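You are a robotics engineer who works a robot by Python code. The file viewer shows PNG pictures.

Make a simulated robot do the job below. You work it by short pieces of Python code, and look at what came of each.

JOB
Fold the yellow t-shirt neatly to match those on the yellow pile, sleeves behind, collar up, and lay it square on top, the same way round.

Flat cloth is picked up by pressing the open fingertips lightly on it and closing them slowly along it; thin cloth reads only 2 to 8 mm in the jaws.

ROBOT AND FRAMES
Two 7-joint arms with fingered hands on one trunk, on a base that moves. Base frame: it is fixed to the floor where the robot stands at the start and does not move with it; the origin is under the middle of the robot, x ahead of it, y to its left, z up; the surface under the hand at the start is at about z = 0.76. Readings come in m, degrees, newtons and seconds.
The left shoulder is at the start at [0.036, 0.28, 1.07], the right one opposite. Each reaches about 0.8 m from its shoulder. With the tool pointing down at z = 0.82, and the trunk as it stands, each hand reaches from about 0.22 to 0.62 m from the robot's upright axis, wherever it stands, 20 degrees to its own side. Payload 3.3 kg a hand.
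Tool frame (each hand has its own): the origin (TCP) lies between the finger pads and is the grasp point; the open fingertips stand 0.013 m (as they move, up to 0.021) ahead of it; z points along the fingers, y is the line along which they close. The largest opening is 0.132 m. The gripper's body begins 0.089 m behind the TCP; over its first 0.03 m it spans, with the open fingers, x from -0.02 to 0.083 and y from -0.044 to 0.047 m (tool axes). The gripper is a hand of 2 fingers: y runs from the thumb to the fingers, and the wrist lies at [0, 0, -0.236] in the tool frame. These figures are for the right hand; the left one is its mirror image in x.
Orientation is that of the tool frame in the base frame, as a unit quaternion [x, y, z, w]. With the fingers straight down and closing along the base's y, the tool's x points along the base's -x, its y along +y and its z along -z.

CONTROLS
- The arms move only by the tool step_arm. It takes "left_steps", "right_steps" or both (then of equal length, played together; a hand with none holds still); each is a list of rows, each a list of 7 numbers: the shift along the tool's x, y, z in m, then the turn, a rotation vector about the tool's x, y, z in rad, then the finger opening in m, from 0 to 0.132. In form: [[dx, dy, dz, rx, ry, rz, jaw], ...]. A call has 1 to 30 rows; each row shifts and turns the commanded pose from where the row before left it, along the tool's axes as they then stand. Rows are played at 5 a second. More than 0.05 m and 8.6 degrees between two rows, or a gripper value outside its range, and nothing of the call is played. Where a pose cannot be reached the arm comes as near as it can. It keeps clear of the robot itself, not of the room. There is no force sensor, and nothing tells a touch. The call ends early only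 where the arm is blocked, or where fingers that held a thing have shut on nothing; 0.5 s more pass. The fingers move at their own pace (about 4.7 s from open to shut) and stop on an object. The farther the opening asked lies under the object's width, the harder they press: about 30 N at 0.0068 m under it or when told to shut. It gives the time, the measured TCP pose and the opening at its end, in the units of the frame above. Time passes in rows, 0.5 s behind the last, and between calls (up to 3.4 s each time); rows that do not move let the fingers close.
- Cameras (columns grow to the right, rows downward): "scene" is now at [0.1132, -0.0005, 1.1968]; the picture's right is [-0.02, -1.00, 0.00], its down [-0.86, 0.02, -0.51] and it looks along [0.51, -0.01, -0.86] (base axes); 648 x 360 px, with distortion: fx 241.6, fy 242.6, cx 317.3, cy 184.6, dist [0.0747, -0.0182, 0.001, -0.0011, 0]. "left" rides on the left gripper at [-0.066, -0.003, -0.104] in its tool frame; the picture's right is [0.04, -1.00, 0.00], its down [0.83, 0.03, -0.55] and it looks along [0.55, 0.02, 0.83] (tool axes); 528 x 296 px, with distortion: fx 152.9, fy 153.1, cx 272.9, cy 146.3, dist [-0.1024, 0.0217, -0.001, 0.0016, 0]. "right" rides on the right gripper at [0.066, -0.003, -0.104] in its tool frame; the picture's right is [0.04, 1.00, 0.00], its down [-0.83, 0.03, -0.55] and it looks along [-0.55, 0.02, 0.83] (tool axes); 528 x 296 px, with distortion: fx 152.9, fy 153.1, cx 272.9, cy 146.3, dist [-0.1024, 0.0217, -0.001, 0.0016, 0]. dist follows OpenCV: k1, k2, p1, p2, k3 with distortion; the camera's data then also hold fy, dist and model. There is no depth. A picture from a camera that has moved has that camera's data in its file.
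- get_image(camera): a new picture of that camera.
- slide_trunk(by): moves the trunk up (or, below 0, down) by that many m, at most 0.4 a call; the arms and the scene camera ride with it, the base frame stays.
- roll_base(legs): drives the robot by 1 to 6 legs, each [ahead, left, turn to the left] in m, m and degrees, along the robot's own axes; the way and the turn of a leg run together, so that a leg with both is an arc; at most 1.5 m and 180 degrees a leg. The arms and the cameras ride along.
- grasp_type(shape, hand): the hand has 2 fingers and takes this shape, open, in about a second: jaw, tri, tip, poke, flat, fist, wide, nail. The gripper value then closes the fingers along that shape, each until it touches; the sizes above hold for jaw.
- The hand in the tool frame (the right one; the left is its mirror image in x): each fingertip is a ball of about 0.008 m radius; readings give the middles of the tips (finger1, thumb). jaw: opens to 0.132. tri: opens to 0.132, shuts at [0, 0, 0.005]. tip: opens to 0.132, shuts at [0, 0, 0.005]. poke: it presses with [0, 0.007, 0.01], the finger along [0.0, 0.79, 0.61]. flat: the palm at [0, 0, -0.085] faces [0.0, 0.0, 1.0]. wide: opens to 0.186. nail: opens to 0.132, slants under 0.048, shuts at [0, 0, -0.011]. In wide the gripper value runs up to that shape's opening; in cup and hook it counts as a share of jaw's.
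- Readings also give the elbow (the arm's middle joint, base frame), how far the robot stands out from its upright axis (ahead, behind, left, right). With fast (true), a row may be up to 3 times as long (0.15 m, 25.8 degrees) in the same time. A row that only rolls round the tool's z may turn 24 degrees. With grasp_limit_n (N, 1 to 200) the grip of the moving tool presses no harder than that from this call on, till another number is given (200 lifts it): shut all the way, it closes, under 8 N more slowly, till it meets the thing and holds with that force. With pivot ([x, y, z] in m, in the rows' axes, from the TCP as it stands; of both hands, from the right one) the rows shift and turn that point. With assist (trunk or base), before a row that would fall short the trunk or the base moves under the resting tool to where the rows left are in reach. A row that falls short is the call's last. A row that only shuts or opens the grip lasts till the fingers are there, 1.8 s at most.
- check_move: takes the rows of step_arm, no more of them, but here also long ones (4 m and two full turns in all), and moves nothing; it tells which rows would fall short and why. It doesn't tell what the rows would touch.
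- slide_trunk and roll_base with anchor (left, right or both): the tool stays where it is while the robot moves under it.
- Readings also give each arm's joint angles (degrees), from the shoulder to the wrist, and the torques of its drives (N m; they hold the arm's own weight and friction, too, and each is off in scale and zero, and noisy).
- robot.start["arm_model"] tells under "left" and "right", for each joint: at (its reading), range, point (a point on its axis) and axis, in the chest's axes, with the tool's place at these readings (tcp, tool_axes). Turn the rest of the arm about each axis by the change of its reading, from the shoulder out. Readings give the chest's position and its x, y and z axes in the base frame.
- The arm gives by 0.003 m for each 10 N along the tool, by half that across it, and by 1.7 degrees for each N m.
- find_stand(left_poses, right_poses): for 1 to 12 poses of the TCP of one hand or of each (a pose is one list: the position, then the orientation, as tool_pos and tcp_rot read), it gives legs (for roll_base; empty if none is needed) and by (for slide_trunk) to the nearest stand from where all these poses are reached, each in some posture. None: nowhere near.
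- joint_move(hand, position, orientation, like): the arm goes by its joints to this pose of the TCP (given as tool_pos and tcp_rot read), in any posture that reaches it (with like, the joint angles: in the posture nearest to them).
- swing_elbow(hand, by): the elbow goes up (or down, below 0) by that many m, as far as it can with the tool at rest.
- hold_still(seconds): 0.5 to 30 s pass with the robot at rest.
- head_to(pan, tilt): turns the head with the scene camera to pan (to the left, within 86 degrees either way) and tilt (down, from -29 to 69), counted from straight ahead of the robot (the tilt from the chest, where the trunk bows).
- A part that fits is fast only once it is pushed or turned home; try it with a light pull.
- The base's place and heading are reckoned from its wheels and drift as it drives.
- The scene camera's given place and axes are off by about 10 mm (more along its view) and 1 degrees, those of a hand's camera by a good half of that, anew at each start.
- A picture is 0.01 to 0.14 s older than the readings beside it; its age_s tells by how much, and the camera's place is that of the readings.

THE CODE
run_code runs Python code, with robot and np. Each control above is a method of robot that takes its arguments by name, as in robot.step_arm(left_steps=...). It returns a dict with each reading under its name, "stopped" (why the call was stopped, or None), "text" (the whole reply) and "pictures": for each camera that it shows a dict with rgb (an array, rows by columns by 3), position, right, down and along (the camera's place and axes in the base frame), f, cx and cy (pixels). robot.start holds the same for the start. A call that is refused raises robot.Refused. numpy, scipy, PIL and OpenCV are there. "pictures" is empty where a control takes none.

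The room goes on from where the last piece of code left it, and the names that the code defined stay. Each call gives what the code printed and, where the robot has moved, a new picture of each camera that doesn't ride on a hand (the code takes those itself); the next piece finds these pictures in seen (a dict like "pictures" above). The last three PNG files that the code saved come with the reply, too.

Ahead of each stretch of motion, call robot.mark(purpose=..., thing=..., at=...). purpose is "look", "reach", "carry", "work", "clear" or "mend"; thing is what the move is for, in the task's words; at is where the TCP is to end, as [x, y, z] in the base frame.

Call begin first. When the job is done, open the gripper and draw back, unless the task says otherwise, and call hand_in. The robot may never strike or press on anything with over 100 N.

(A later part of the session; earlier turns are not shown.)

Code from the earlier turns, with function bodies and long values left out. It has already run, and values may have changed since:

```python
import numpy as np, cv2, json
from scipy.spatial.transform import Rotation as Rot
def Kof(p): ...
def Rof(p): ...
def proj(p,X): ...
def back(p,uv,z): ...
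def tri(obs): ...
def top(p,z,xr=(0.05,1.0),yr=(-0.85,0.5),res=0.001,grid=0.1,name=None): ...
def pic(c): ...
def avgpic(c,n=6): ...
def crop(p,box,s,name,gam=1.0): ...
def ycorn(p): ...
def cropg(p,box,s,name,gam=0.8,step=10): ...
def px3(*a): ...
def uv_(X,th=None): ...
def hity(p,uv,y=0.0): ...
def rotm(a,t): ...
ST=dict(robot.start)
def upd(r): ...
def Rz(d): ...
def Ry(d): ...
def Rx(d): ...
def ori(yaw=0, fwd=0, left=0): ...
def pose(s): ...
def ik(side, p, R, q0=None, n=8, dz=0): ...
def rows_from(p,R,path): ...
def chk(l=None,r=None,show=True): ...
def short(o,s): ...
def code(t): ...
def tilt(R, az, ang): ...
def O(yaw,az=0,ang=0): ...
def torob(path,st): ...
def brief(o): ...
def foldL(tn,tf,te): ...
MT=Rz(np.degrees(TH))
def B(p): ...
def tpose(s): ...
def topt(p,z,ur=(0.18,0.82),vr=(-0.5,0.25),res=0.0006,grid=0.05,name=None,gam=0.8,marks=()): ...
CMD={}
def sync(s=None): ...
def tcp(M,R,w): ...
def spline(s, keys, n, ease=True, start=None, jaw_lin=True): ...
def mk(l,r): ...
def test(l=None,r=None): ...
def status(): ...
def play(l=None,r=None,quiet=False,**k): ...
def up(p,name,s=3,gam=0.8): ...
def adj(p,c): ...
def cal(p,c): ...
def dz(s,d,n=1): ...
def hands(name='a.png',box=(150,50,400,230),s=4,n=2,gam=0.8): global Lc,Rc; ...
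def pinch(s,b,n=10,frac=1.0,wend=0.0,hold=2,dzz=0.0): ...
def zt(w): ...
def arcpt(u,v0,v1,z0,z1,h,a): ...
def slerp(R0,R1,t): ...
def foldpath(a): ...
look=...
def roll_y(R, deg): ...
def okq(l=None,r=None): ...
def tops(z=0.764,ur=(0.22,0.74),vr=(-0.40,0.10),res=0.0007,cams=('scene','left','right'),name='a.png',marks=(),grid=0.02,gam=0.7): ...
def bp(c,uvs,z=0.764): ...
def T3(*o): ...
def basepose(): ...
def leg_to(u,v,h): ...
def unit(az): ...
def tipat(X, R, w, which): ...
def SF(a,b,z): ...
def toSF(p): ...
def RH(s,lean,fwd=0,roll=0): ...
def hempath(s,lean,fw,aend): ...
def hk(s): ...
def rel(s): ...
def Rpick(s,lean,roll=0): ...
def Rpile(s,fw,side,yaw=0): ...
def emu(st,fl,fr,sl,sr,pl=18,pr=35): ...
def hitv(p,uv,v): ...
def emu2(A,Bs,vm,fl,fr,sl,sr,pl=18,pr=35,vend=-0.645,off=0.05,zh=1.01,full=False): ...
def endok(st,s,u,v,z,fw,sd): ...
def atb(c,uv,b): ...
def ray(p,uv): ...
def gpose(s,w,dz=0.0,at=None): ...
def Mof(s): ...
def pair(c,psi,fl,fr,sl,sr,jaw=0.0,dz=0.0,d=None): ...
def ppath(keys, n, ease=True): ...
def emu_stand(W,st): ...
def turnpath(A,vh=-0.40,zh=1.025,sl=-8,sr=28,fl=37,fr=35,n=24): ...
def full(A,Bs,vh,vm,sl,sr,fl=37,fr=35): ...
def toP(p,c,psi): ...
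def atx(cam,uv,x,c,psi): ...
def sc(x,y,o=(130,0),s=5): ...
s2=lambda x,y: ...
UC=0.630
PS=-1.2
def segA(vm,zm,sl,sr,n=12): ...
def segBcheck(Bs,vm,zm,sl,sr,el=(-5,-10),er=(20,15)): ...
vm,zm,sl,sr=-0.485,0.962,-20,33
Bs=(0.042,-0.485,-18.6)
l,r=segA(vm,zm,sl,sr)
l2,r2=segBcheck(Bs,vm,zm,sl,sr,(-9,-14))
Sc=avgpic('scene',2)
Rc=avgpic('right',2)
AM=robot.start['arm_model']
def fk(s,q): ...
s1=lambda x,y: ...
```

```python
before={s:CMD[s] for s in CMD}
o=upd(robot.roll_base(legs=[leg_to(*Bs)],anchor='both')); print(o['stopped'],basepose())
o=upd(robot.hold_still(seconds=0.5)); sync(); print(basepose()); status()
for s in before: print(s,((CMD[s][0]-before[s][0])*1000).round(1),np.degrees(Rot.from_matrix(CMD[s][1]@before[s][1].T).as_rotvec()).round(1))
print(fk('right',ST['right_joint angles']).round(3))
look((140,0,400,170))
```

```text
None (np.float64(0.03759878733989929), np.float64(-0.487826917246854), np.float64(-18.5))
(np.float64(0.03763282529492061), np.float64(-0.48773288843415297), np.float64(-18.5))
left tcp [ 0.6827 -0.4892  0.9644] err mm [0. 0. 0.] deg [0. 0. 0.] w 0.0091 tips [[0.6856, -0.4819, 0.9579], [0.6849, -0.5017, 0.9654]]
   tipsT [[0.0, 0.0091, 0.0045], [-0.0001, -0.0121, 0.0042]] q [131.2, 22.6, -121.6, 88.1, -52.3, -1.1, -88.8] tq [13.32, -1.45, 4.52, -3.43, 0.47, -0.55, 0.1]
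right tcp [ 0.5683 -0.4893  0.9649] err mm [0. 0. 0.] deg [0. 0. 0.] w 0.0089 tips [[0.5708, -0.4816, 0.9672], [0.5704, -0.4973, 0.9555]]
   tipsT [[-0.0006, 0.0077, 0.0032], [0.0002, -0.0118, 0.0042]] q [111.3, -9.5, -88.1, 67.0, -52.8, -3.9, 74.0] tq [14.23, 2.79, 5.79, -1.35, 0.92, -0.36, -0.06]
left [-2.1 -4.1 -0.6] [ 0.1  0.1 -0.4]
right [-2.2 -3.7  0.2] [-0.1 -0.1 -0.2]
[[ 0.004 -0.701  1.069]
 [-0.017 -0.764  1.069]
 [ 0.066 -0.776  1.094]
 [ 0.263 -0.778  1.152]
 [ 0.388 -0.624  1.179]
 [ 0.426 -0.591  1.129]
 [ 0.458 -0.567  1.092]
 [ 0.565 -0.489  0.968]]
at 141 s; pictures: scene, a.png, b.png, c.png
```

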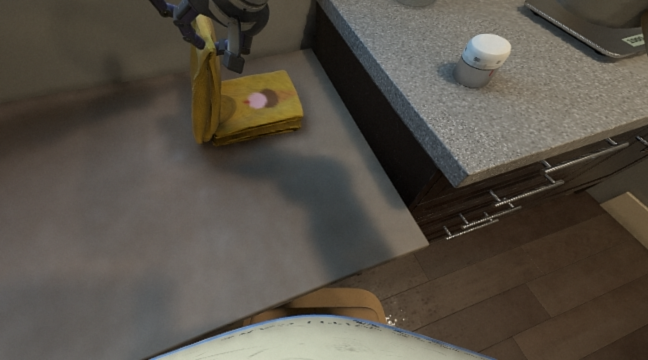

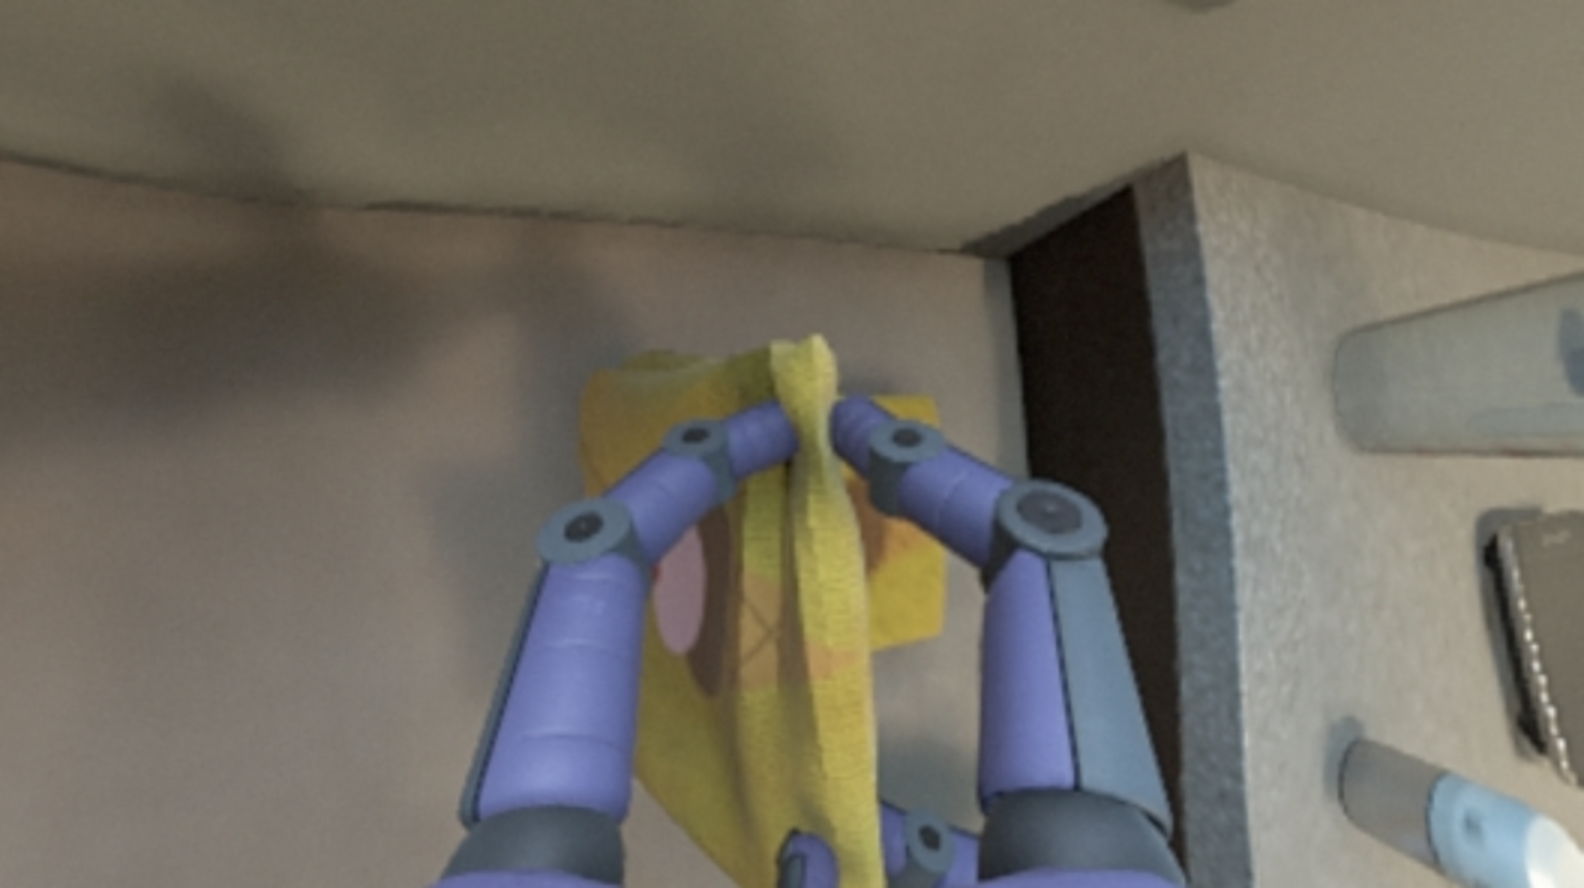

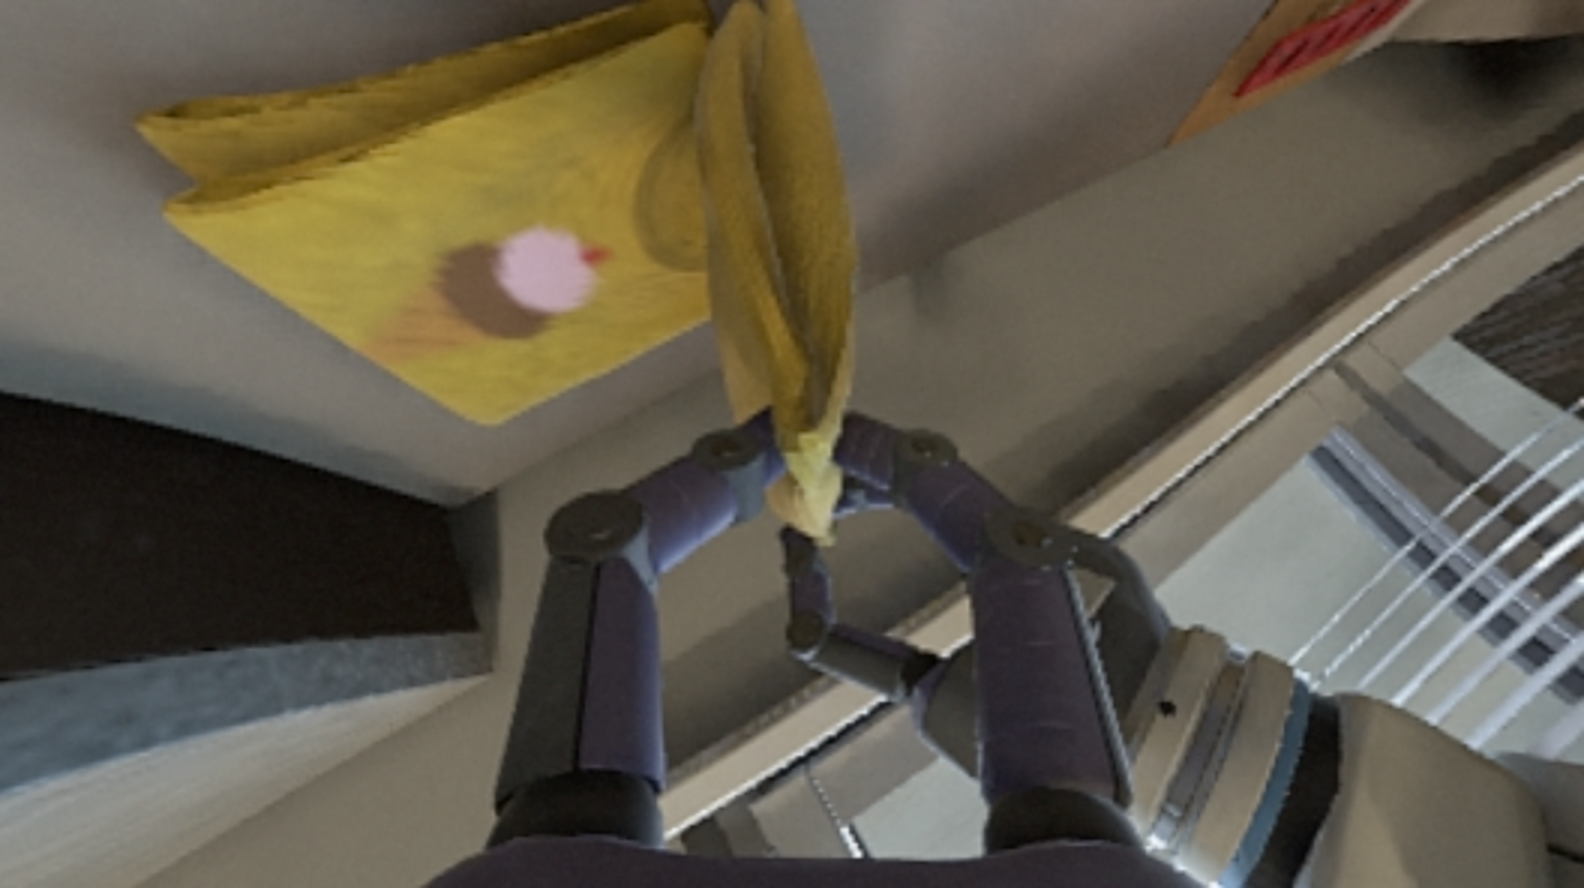

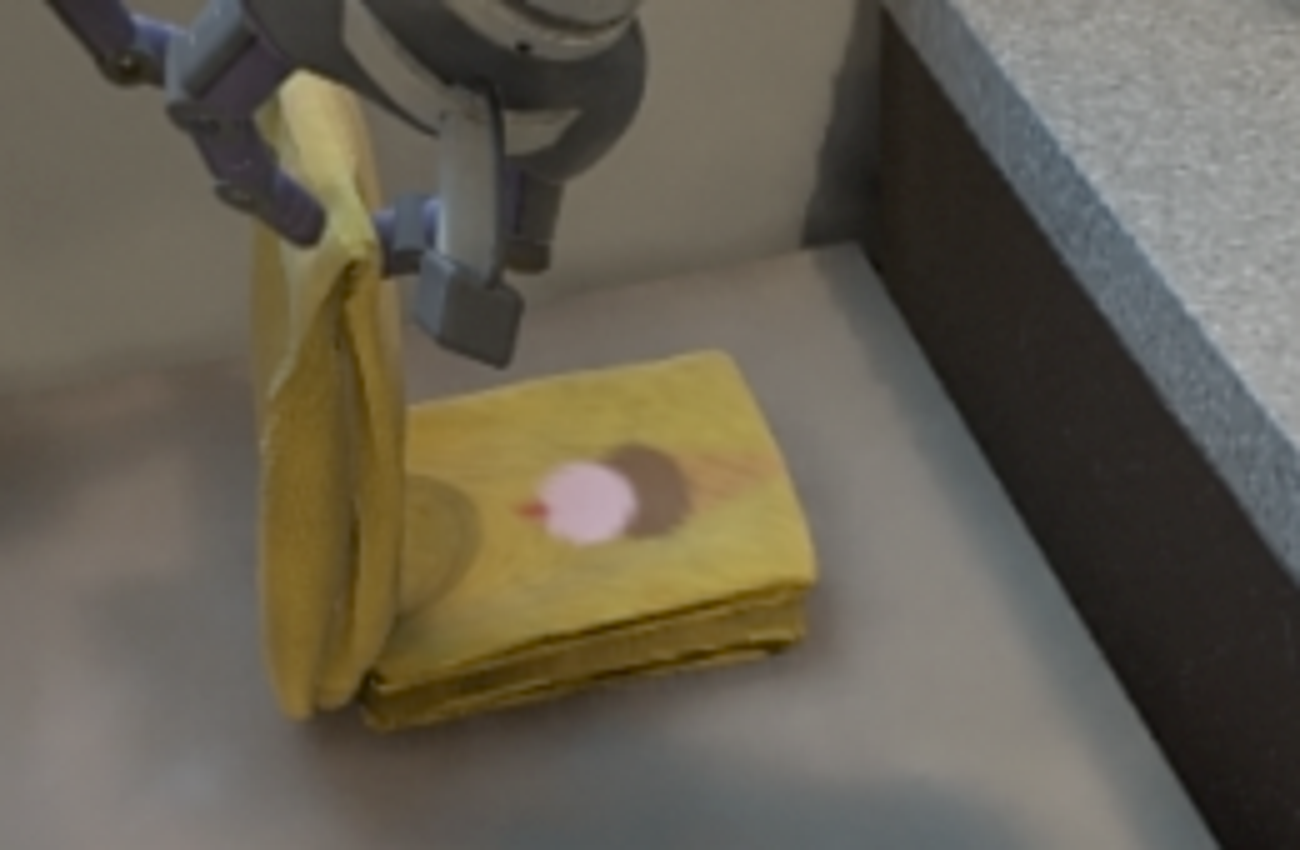

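```python
s3=lambda x,y: sc(x,y,(140,0),5)
print('cherry',T3(('scene',s3(533,510)),('right',px3(595,256))))
print('far fold corner',T3(('scene',s3(722,353)),('right',px3(490,423)),('left',px3(932,398))))
print('near fold corner',T3(('scene',s3(816,580)),('right',px3(166,210)),('left',px3(941,634))))
print('near shoulder',T3(('scene',s3(395,683)),('right',px3(690,22))))
print('cup',bp('scene',[np.array([473.,78.])],0.91),T3(('scene',np.array([487.,44.])),('left',px3(1565,870))))
tops(z=0.796,ur=(0.48,0.80),vr=(-0.68,-0.34),res=0.0006,cams=('scene','left','right'),name='a.png')
```

```text
cherry (array([ 0.6363, -0.522 ,  0.7905]), array([0.0008, 0.0008]))
far fold corner (array([ 0.7168, -0.6381,  0.7935]), array([0.0004, 0.0015, 0.0011]))
near fold corner (array([ 0.5476, -0.6332,  0.7938]), array([0.0013, 0.0027, 0.0015]))
near shoulder (array([ 0.5467, -0.4456,  0.7941]), array([0.0014, 0.0014]))
cup [[ 0.4139 -0.912   0.91  ]] (array([ 0.4239, -0.9089,  0.9675]), array([0.0039, 0.0039]))
at 141 s; pictures: a.png
```

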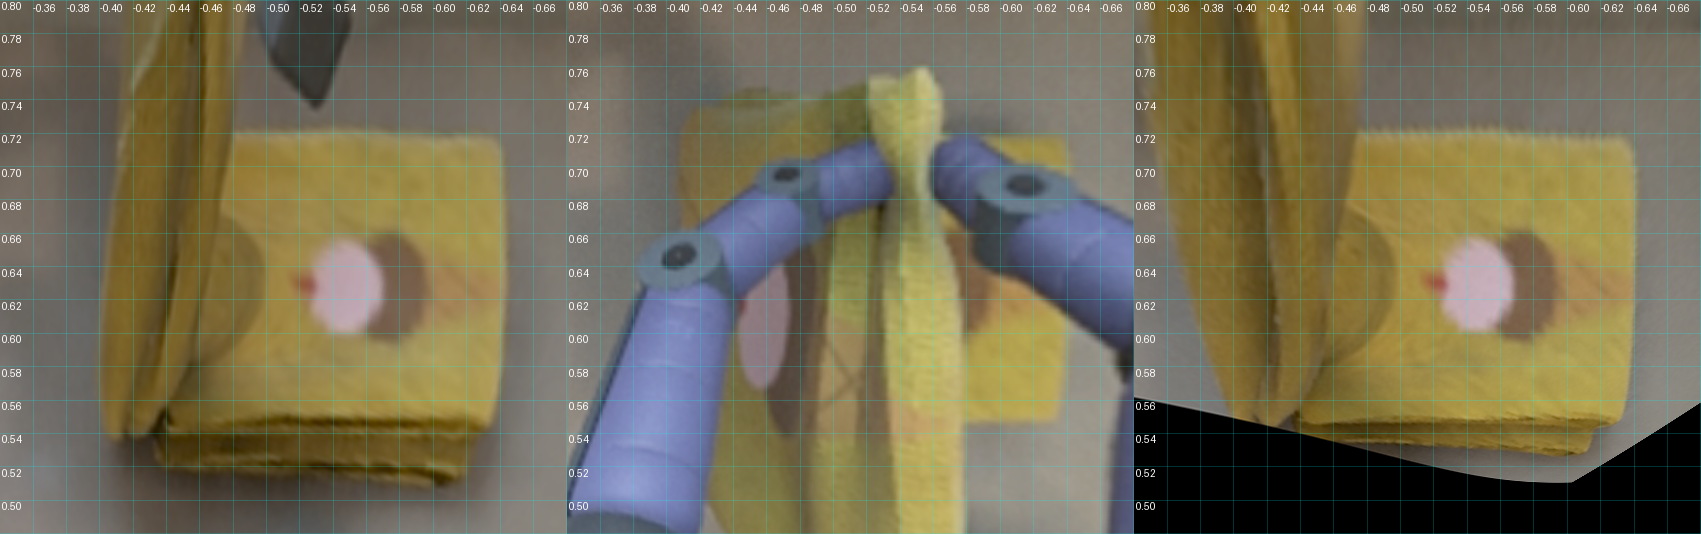

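```python
ML,MR=Mof('left'),Mof('right'); cB=(ML+MR)/2; psiB=np.degrees(np.arctan2(*(ML-MR)[[1,0]])); print(cB,psiB,np.linalg.norm(ML-MR))
UC=0.632
keys=[(0,*cB,psiB,37,35,-20,33,0,0),(0.25,0.630,-0.530,0.944,PS,37,35,-15,30,0,0),(0.55,0.631,-0.572,0.903,PS,37,35,-11,26,0,0),(0.82,UC,-0.600,0.855,PS,37,35,-8,22,0,0),(1,UC,-0.611,0.826,PS,37,35,-8,20,0,0)]
l,r=ppath(keys,16)
if test(l,r):
    play(l,r)
    print(fk('right',ST['right_joint angles']).round(3)[3:])
    look((160,20,340,170))
```

```text
[ 0.62783766 -0.48892771  0.96177246] -1.3993364174070166 0.11442161850659352
left_steps 16 max step 0.0167 1.2
right_steps 16 max step 0.0166 1.2
['every row is in reach']
t 144.3 chest [0.2225, -0.4445, 1.0678]
left tcp [ 0.6875 -0.6129  0.8295] err mm [ 0.8 -1.2  0.3] deg [ 0.1 -0.3 -0. ] w 0.0091 tips [[0.6904, -0.6045, 0.8247], [0.6899, -0.6254, 0.8279]]
   tipsT [[0.0, 0.0091, 0.0045], [-0.0001, -0.0121, 0.0042]] q [106.7, -13.6, -126.9, 42.2, -55.5, 1.5, -96.3] tq [16.04, 0.98, 2.11, -3.45, 0.36, -0.57, 0.09]
right tcp [ 0.5728 -0.6122  0.8295] err mm [ 0.3 -1.4  0.4] deg [ 0.2 -0.1 -0.1] w 0.0089 tips [[0.5753, -0.6043, 0.83], [0.5748, -0.6221, 0.8221]]
   tipsT [[-0.0006, 0.0077, 0.0032], [0.0002, -0.0118, 0.0042]] q [101.2, 2.8, -100.8, 76.6, -47.0, -11.7, 62.0] tq [14.92, 0.1, 5.76, -1.14, 0.77, -0.28, -0.11]
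[[ 0.263 -0.846  1.096]
 [ 0.402 -0.703  1.071]
 [ 0.432 -0.676  1.013]
 [ 0.464 -0.661  0.971]
 [ 0.57  -0.612  0.832]]
at 144 s; pictures: scene, a.png, b.png, c.png
```

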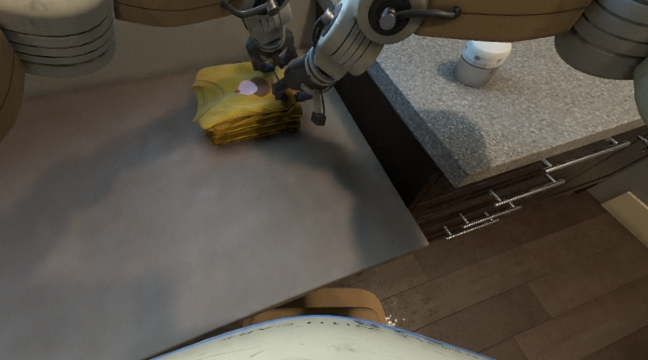

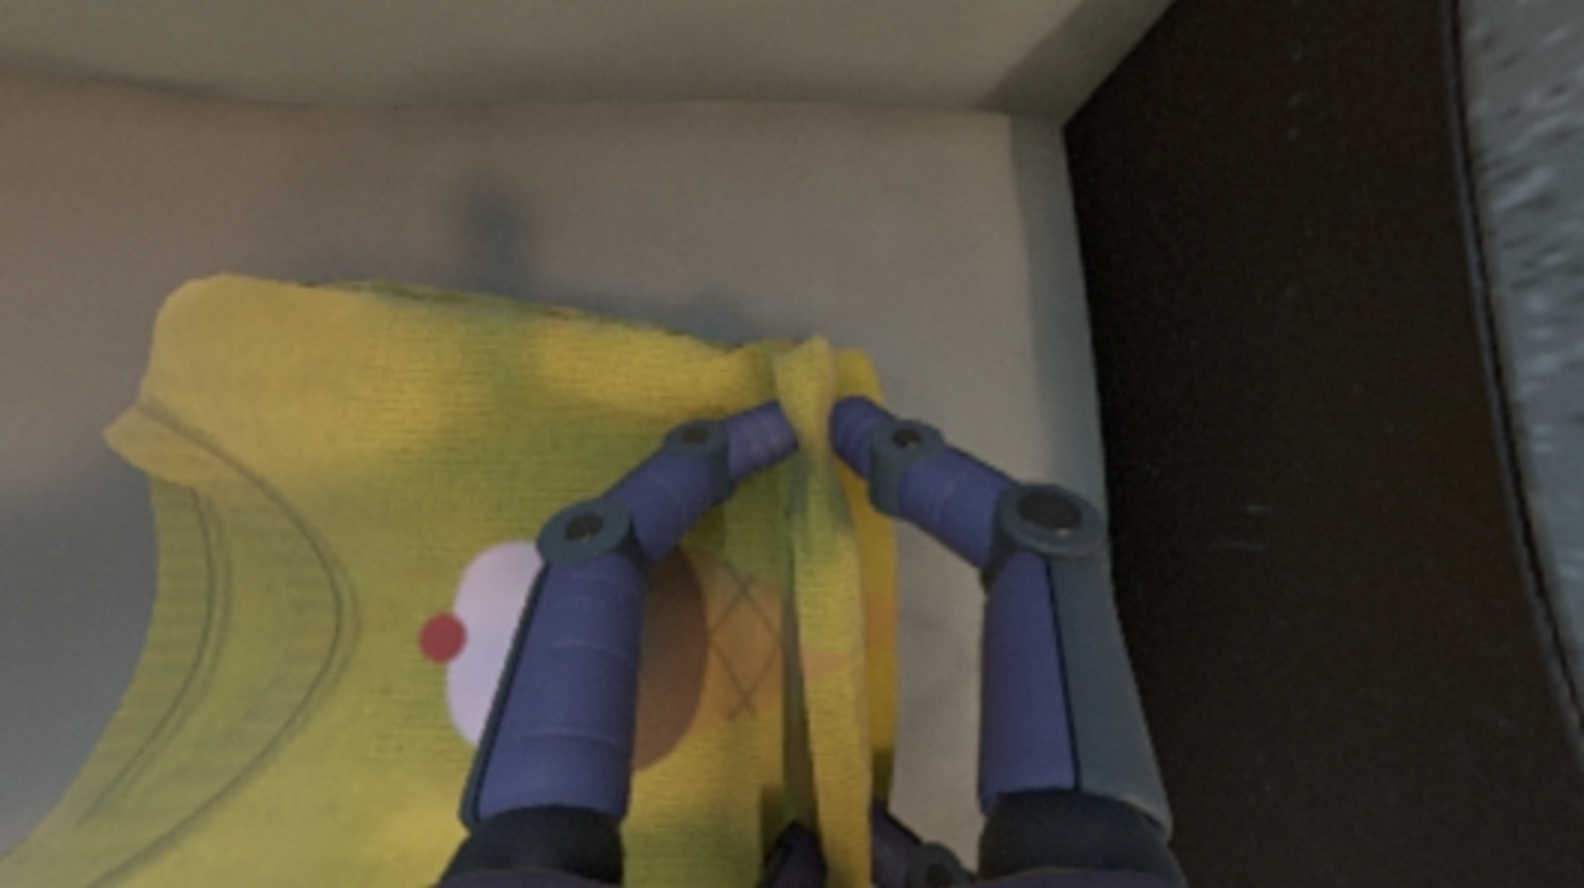

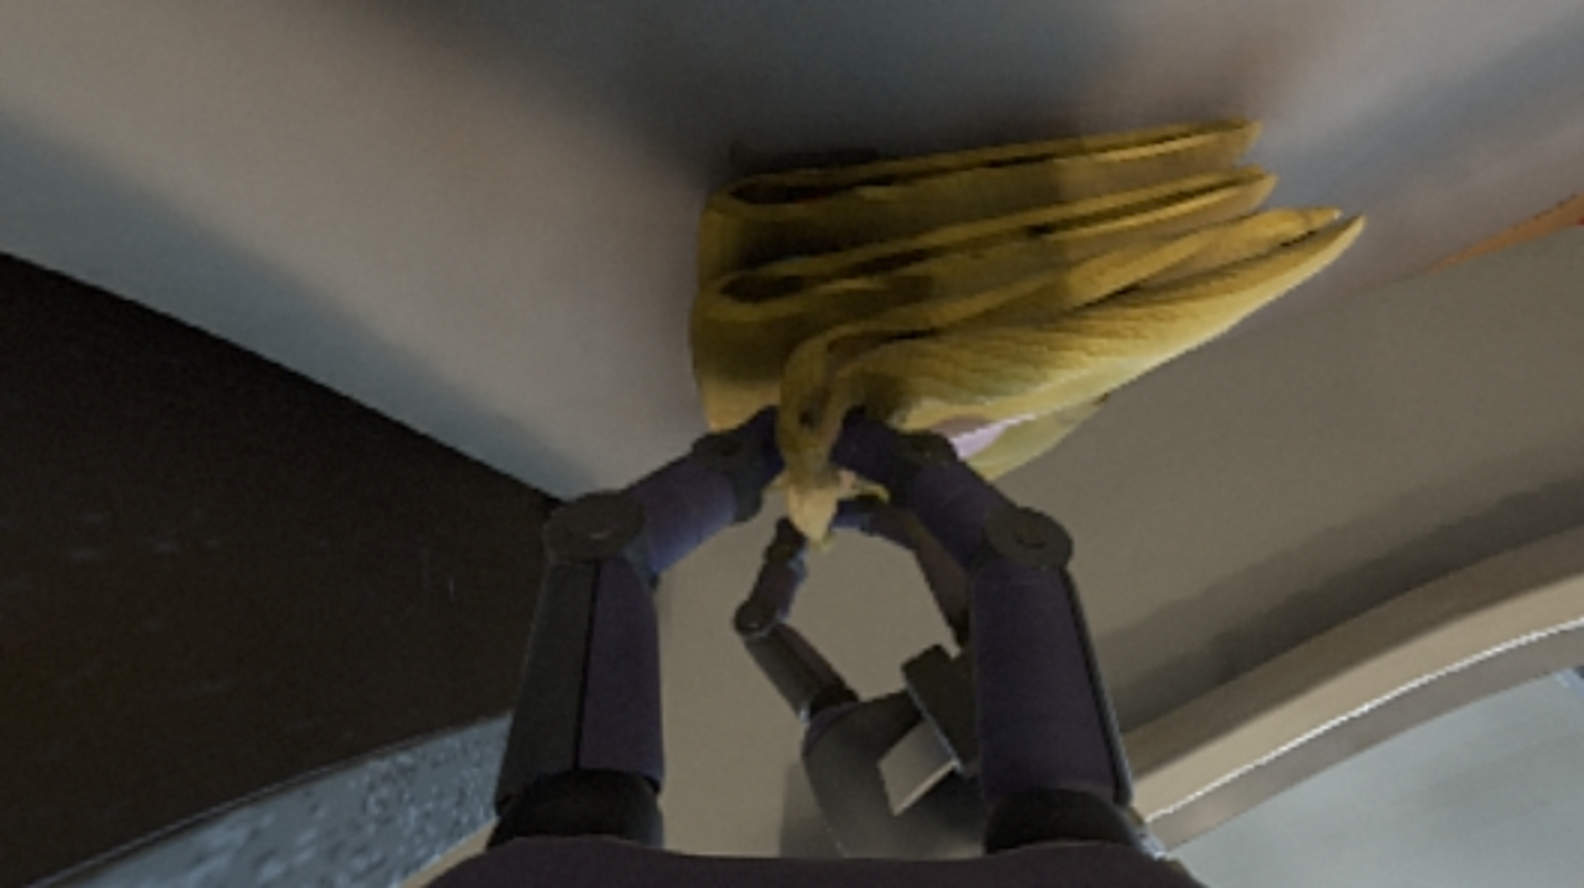

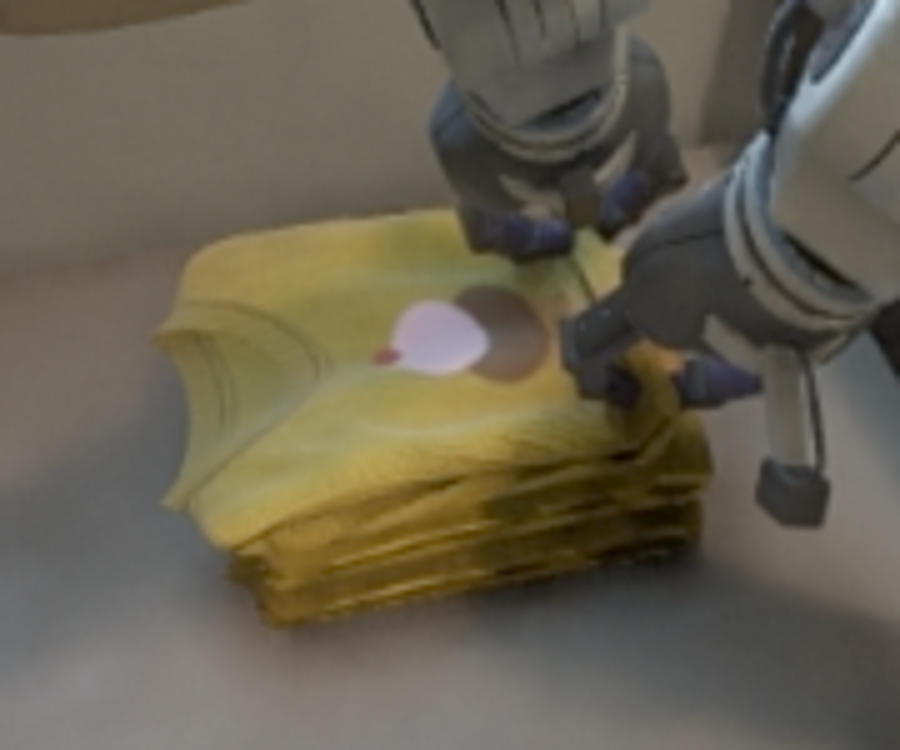

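```python
s4=lambda x,y: sc(x,y,(160,20),5)
print('cherry',T3(('scene',s4(386,357)),('left',px3(442,638))))
print('far neck',T3(('scene',s4(152,339)),('left',px3(104,432))))
print('far seam',T3(('scene',s4(177,303)),('left',px3(139,400))))
print('far shoulder',T3(('scene',s4(197,252)),('left',px3(185,285))))
print('collar front',T3(('scene',s4(328,368)),('left',px3(355,615))))
print('near shoulder',T3(('scene',s4(222,547)),('right',px3(1362,218))))
print('near hem',T3(('scene',s4(232,572)),('right',px3(1338,212))))
print('pile near shoulder',T3(('scene',s4(275,590)),('right',px3(1270,178))))
print('near neck',[bp('scene',[s4(163,503)],z) for z in (0.80,0.81,0.82)])
print('pile far fold corner',bp('left',[px3(866,353)],0.794),'near',bp('scene',[s4(708,478)],0.794))
tops(z=0.815,ur=(0.48,0.80),vr=(-0.68,-0.34),res=0.0005,cams=('scene','left'),name='a.png',marks=[(0.6826,-0.423),(0.583,-0.421),(0.725,-0.449),(0.547,-0.4456),(0.7168,-0.638),(0.5476,-0.633),(0.635,-0.522)])
```

```text
cherry (array([ 0.638 , -0.5113,  0.8199]), array([0.0001, 0.0001]))
far neck (array([ 0.6987, -0.4125,  0.8078]), array([0.0005, 0.0005]))
far seam (array([ 0.7067, -0.4288,  0.8163]), array([0.0005, 0.0005]))
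far shoulder (array([ 0.7377, -0.442 ,  0.819 ]), array([0.0001, 0.0001]))
collar front (array([ 0.6441, -0.4851,  0.8163]), array([0.0007, 0.0007]))
near shoulder (array([ 0.5471, -0.4295,  0.8201]), array([0.0011, 0.0011]))
near hem (array([ 0.5471, -0.4292,  0.8115]), array([0.0049, 0.0049]))
pile near shoulder (array([ 0.5493, -0.4397,  0.7924]), array([0.0034, 0.0034]))
near neck [array([[ 0.6007, -0.4043,  0.8   ]]), array([[ 0.5889, -0.4074,  0.81  ]]), array([[ 0.5771, -0.4105,  0.82  ]])]
pile far fold corner [[ 0.7179 -0.6381  0.794 ]] near [[ 0.5473 -0.632   0.794 ]]
at 144 s; pictures: a.png
```

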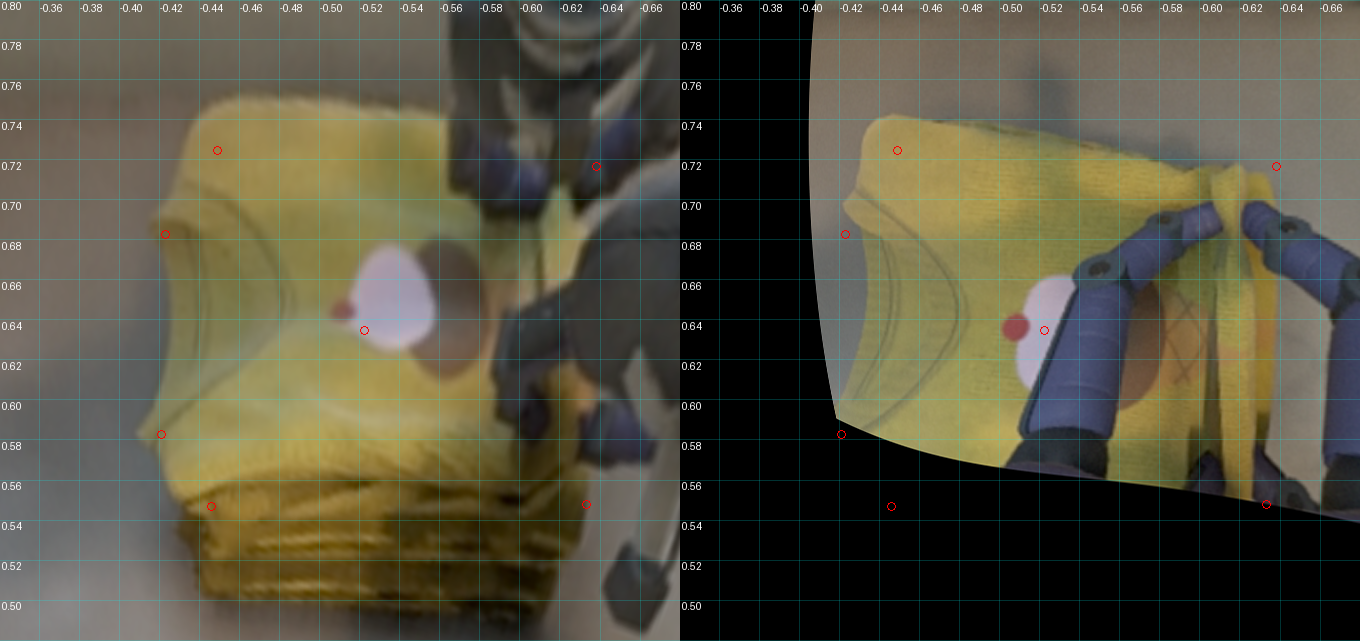

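```python
P={}
for s,u,fw,sd in(('left',0.689,37,(-9,-10,-11,-12,-13,-13)),('right',0.5745,35,(19,18,16,14,12,11))):
    W=[]
    for k,(vf,zf,w) in enumerate(((-0.607,0.8245,0.0),(-0.610,0.8235,0.0),(-0.611,0.8245,0.016),(-0.614,0.8255,0.022),(-0.619,0.826,0.027),(-0.624,0.826,0.028))):
        R=Rpile(s,fw,sd[k],PS); we=max(w,0.003)
        W.append((tipat((u,vf,zf+(0.002 if s=='right' and k<2 else 0)),R,we,+1),R,w))
    P[s]=W; print(s,[x[0].round(3).tolist() for x in W])
print('counter edge',bp('left',[px3(1458,100),px3(1500,400)],0.91))
if test(P['left'],P['right']):
    robot.mark(purpose='clear',thing='folded yellow t-shirt on the yellow pile',at=B(np.array([0.63,-0.645,0.83])).tolist())
    play(P['left'],P['right'])
    look((160,20,340,170))
```

```text
left [[0.686, -0.616, 0.83], [0.686, -0.619, 0.829], [0.686, -0.626, 0.832], [0.686, -0.632, 0.833], [0.686, -0.639, 0.835], [0.686, -0.645, 0.835]]
right [[0.571, -0.618, 0.827], [0.571, -0.621, 0.826], [0.571, -0.628, 0.824], [0.571, -0.634, 0.825], [0.571, -0.641, 0.825], [0.571, -0.647, 0.826]]
counter edge [[ 0.7197 -0.6865  0.91  ]
 [ 0.6826 -0.6871  0.91  ]]
left_steps 6 max step 0.0077 1.0
right_steps 6 max step 0.0076 2.0
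['every row is in reach']
t 147.6 chest [0.2223, -0.4445, 1.0708]
left tcp [ 0.6865 -0.6461  0.8347] err mm [ 0.9 -1.2 -0.3] deg [ 0.1 -0.   0.1] w 0.0274 tips [[0.6901, -0.6252, 0.8256], [0.6894, -0.6686, 0.8359]]
   tipsT [[-0.0001, 0.0225, 0.0053], [-0.0004, -0.0221, 0.0051]] q [91.0, -11.7, -71.3, 27.2, -57.5, -39.5, -138.3] tq [16.17, -0.65, 2.5, 1.77, 0.67, -0.23, 0.15]
right tcp [ 0.5713 -0.6479  0.8259] err mm [ 0.1 -1.1  0.2] deg [0.1 0.  0.1] w 0.0269 tips [[0.5745, -0.6274, 0.8264], [0.5737, -0.6702, 0.8167]]
   tipsT [[-0.0003, 0.0203, 0.0045], [0.0004, -0.0236, 0.0055]] q [103.5, 2.1, -103.5, 76.1, -52.0, -12.6, 59.8] tq [15.55, 0.76, 5.68, -1.22, 0.58, -0.42, -0.1]
at 148 s; pictures: scene, a.png, b.png, c.png
```

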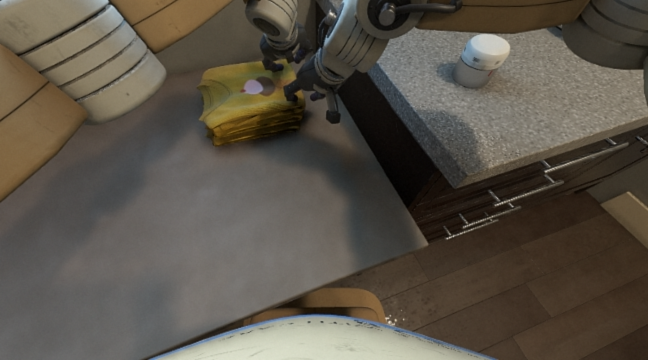

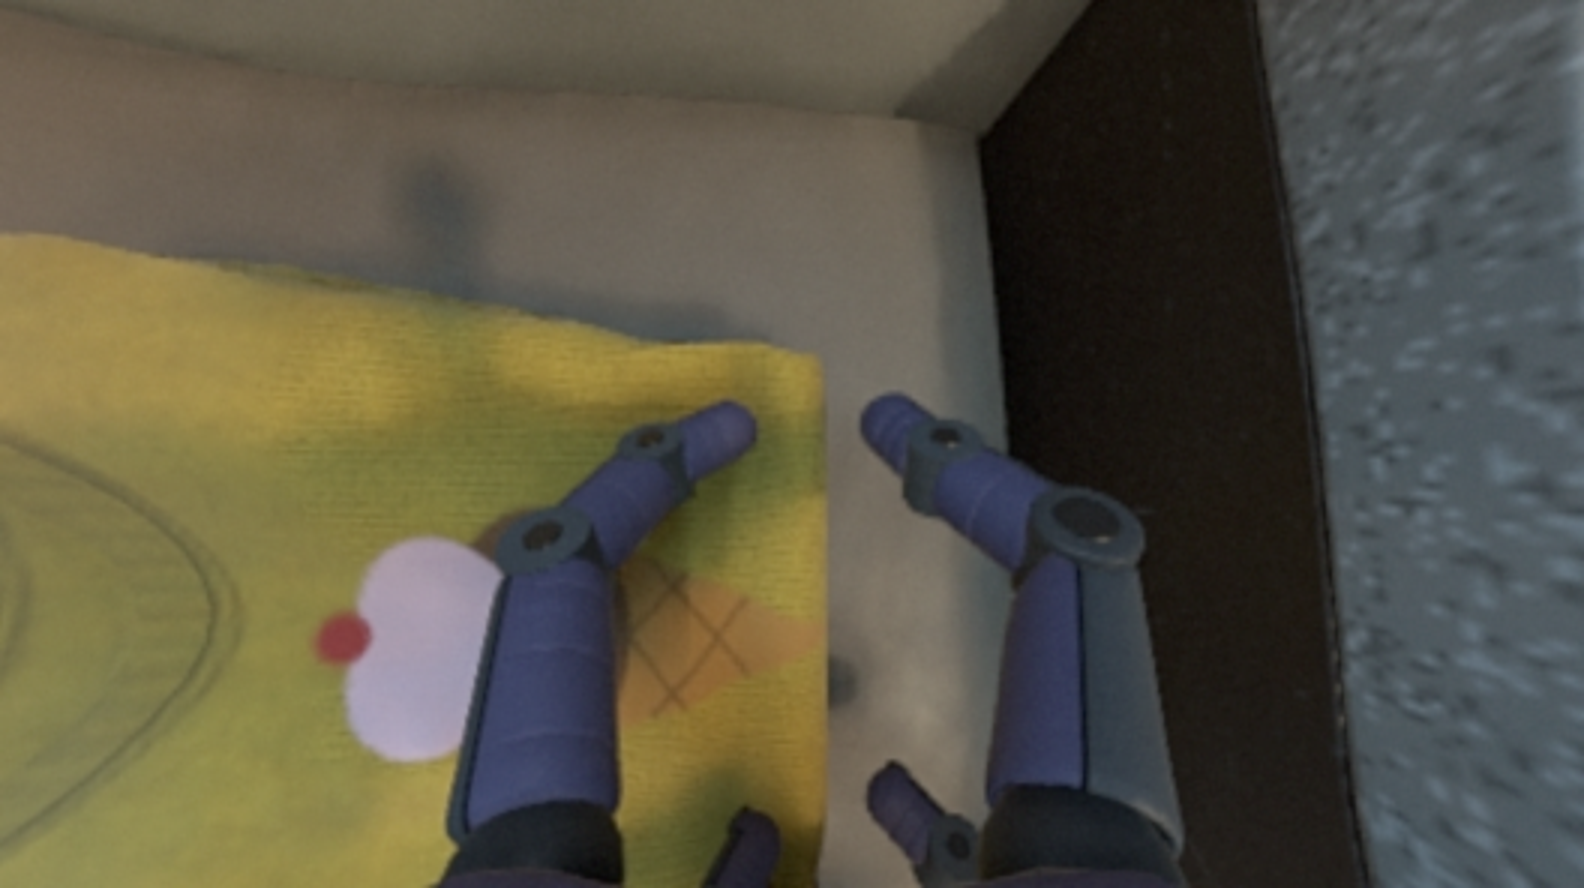

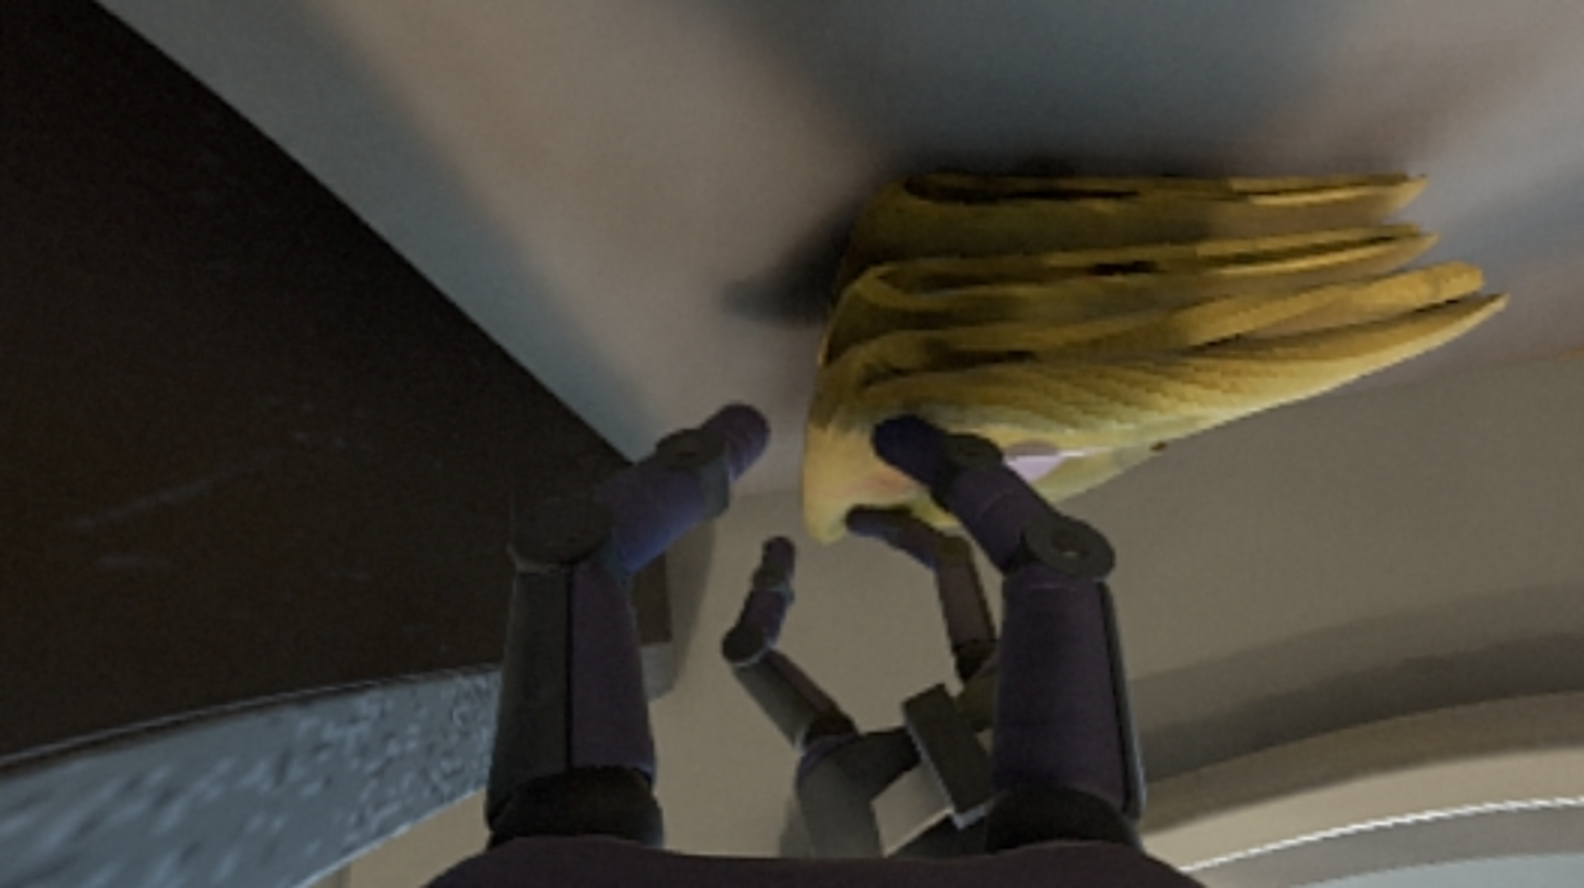

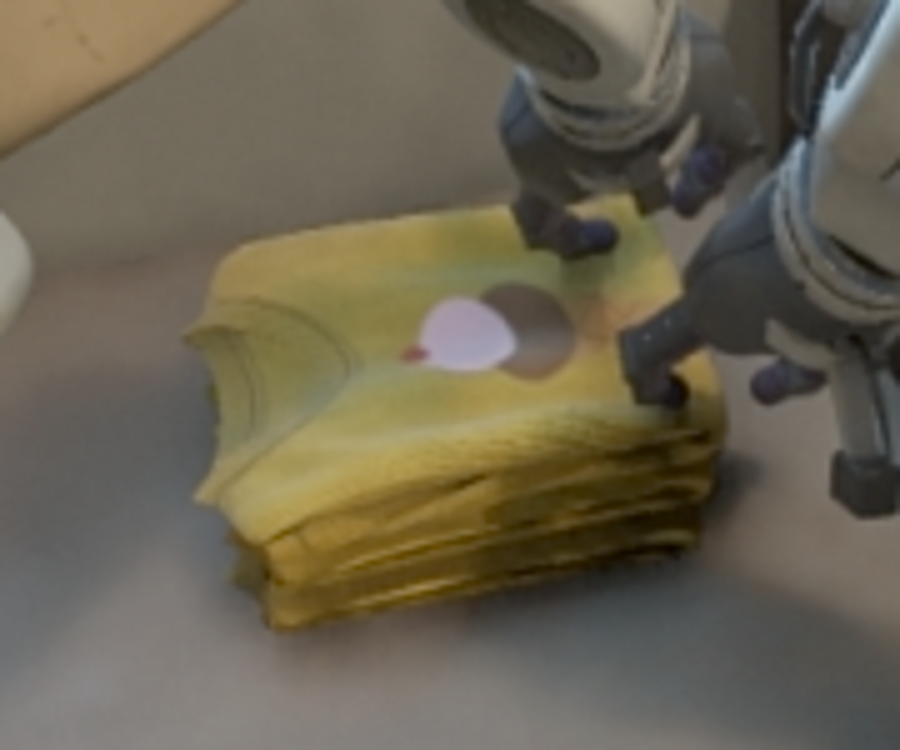

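```python
print('cherry',T3(('scene',s4(414,354)),('left',px3(343,639))))
print('far nose corner',T3(('scene',s4(630,197)),('left',px3(818,356)),('right',px3(822,540))))
print('near shoulder',T3(('scene',s4(258,543)),('right',px3(1506,298))))
print('near nose',T3(('scene',s4(723,420)),('right',px3(822,372))))
print('necks',bp('scene',[s4(183,338),s4(194,498)],0.81))
print('nose line',bp('left',[px3(824,400),px3(828,600),px3(825,800)],0.82))
for uv in [(880,270),(838,345),(860,385),(900,345),(1100,320),(1480,275),(1506,298),(1100,400),(1300,385),(1435,238)]:
    p=bp('right',[px3(*uv)],0.70)[0]; q=bp('right',[px3(*uv)],0.75)[0]; t=(0.549-p[0])/(q[0]-p[0]); print(uv,(p+t*(q-p)).round(4))
PM=[(0.6826,-0.423),(0.583,-0.421),(0.725,-0.449),(0.547,-0.4456),(0.7168,-0.638),(0.5476,-0.633),(0.635,-0.522)]
tops(z=0.818,ur=(0.48,0.80),vr=(-0.70,-0.36),res=0.0005,cams=('scene','left'),name='a.png',marks=PM)
```

```text
cherry (array([ 0.6393, -0.5233,  0.8201]), array([0., 0.]))
far nose corner (array([ 0.7082, -0.6471,  0.8293]), array([0.0023, 0.0038, 0.0017]))
near shoulder (array([ 0.5477, -0.4424,  0.8211]), array([0.0018, 0.0018]))
near nose (array([ 0.5655, -0.6447,  0.8081]), array([0.0019, 0.0019]))
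necks [[ 0.6953 -0.4256  0.81  ]
 [ 0.5911 -0.4185  0.81  ]]
nose line [[ 0.6978 -0.6541  0.82  ]
 [ 0.6391 -0.6522  0.82  ]
 [ 0.5785 -0.648   0.82  ]]
(880, 270) [ 0.549  -0.6247  0.7875]
(838, 345) [ 0.549  -0.6402  0.8088]
(860, 385) [ 0.549  -0.6372  0.8205]
(900, 345) [ 0.549  -0.6254  0.8114]
(1100, 320) [ 0.549  -0.5709  0.8117]
(1480, 275) [ 0.549  -0.4425  0.8133]
(1506, 298) [ 0.549  -0.4425  0.8224]
(1100, 400) [ 0.549  -0.5805  0.8337]
(1300, 385) [ 0.549  -0.5222  0.8385]
(1435, 238) [ 0.549  -0.4443  0.7974]
at 148 s; pictures: a.png
```

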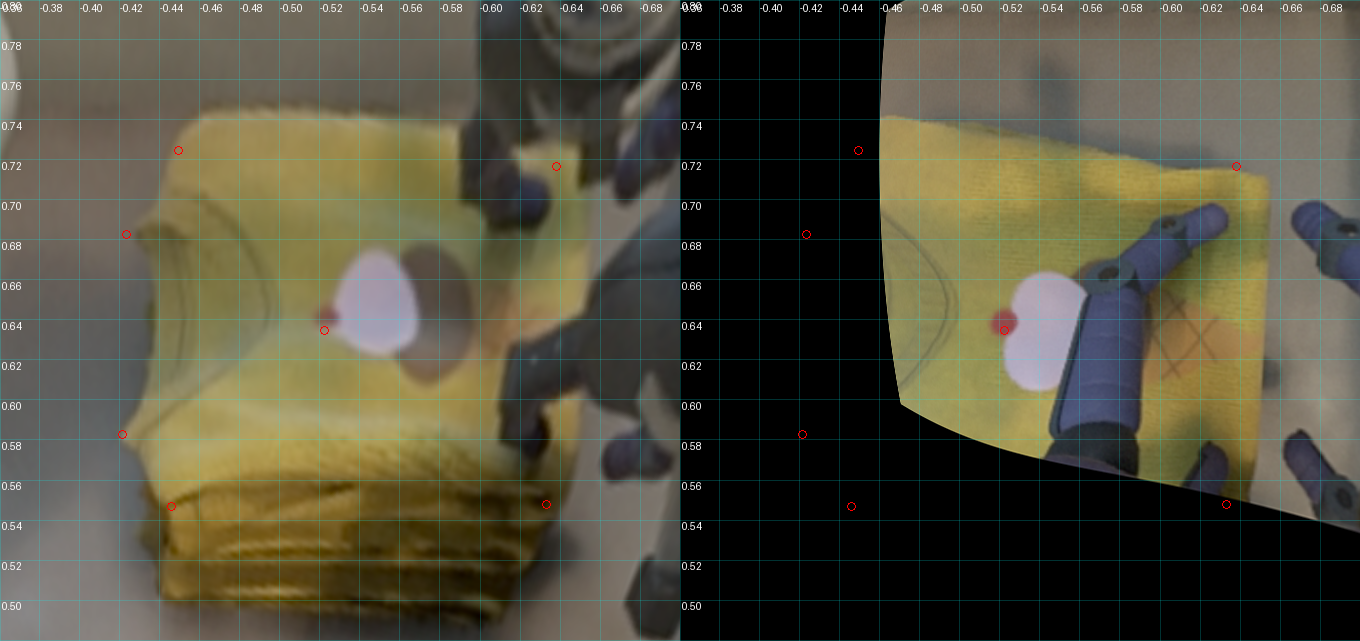

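```python
pl,Rl,jl=CMD['left']; pr,Rr,jr=CMD['right']
EL=np.array([0.52,-0.38,1.01]); ER=np.array([0.44,-0.63,1.02])
l=spline('left',[(0.22,pl+[-0.005,0.008,0.035],Rpile('left',37,-15,PS),0.034),(0.55,pl+[-0.05,0.10,0.11],Rpile('left',33,-14,PS),0.065),(1,EL,Rpile('left',25,-10,-8),0.10)],16)
r=spline('right',[(0.22,pr+[-0.005,0.008,0.035],Rpile('right',35,11,PS),0.034),(0.55,pr+[-0.05,0.02,0.115],Rpile('right',32,10,PS),0.065),(1,ER,Rpile('right',22,8,-5),0.10)],16)
if test(l,r):
    robot.mark(purpose='clear',thing='folded yellow t-shirt on the yellow pile',at=B(ER).tolist())
    play(l,r)
    look((160,20,340,170))
```

```text
left_steps 16 max step 0.0369 2.1
right_steps 16 max step 0.0248 1.8
['every row is in reach']
t 151.9 chest [0.2207, -0.4432, 1.0698]
left tcp [ 0.5196 -0.3814  1.0107] err mm [-0.4 -1.4  0.7] deg [0.1 0.2 0. ] w 0.0986 tips [[0.5304, -0.3261, 0.9955], [0.5132, -0.4402, 1.0161]]
   tipsT [[-0.0006, 0.0581, 0.006], [0.0005, -0.0591, 0.0052]] q [151.9, 40.5, -112.6, 119.7, -72.5, 20.3, -87.7] tq [7.7, -3.41, 3.72, -3.63, 0.19, -0.35, 0.16]
right tcp [ 0.4402 -0.6303  1.0205] err mm [ 0.2 -0.3  0.5] deg [-0.2 -0.4  0.2] w 0.0979 tips [[0.447, -0.5732, 1.0223], [0.4371, -0.688, 1.0083]]
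   tipsT [[0.0003, 0.0571, 0.0064], [0.0, -0.0589, 0.0045]] q [140.1, 2.9, -98.1, 88.8, -70.1, 25.7, 81.3] tq [10.99, 3.08, 4.16, -3.42, 0.19, -0.4, -0.12]
at 152 s; pictures: scene, a.png, b.png, c.png
```

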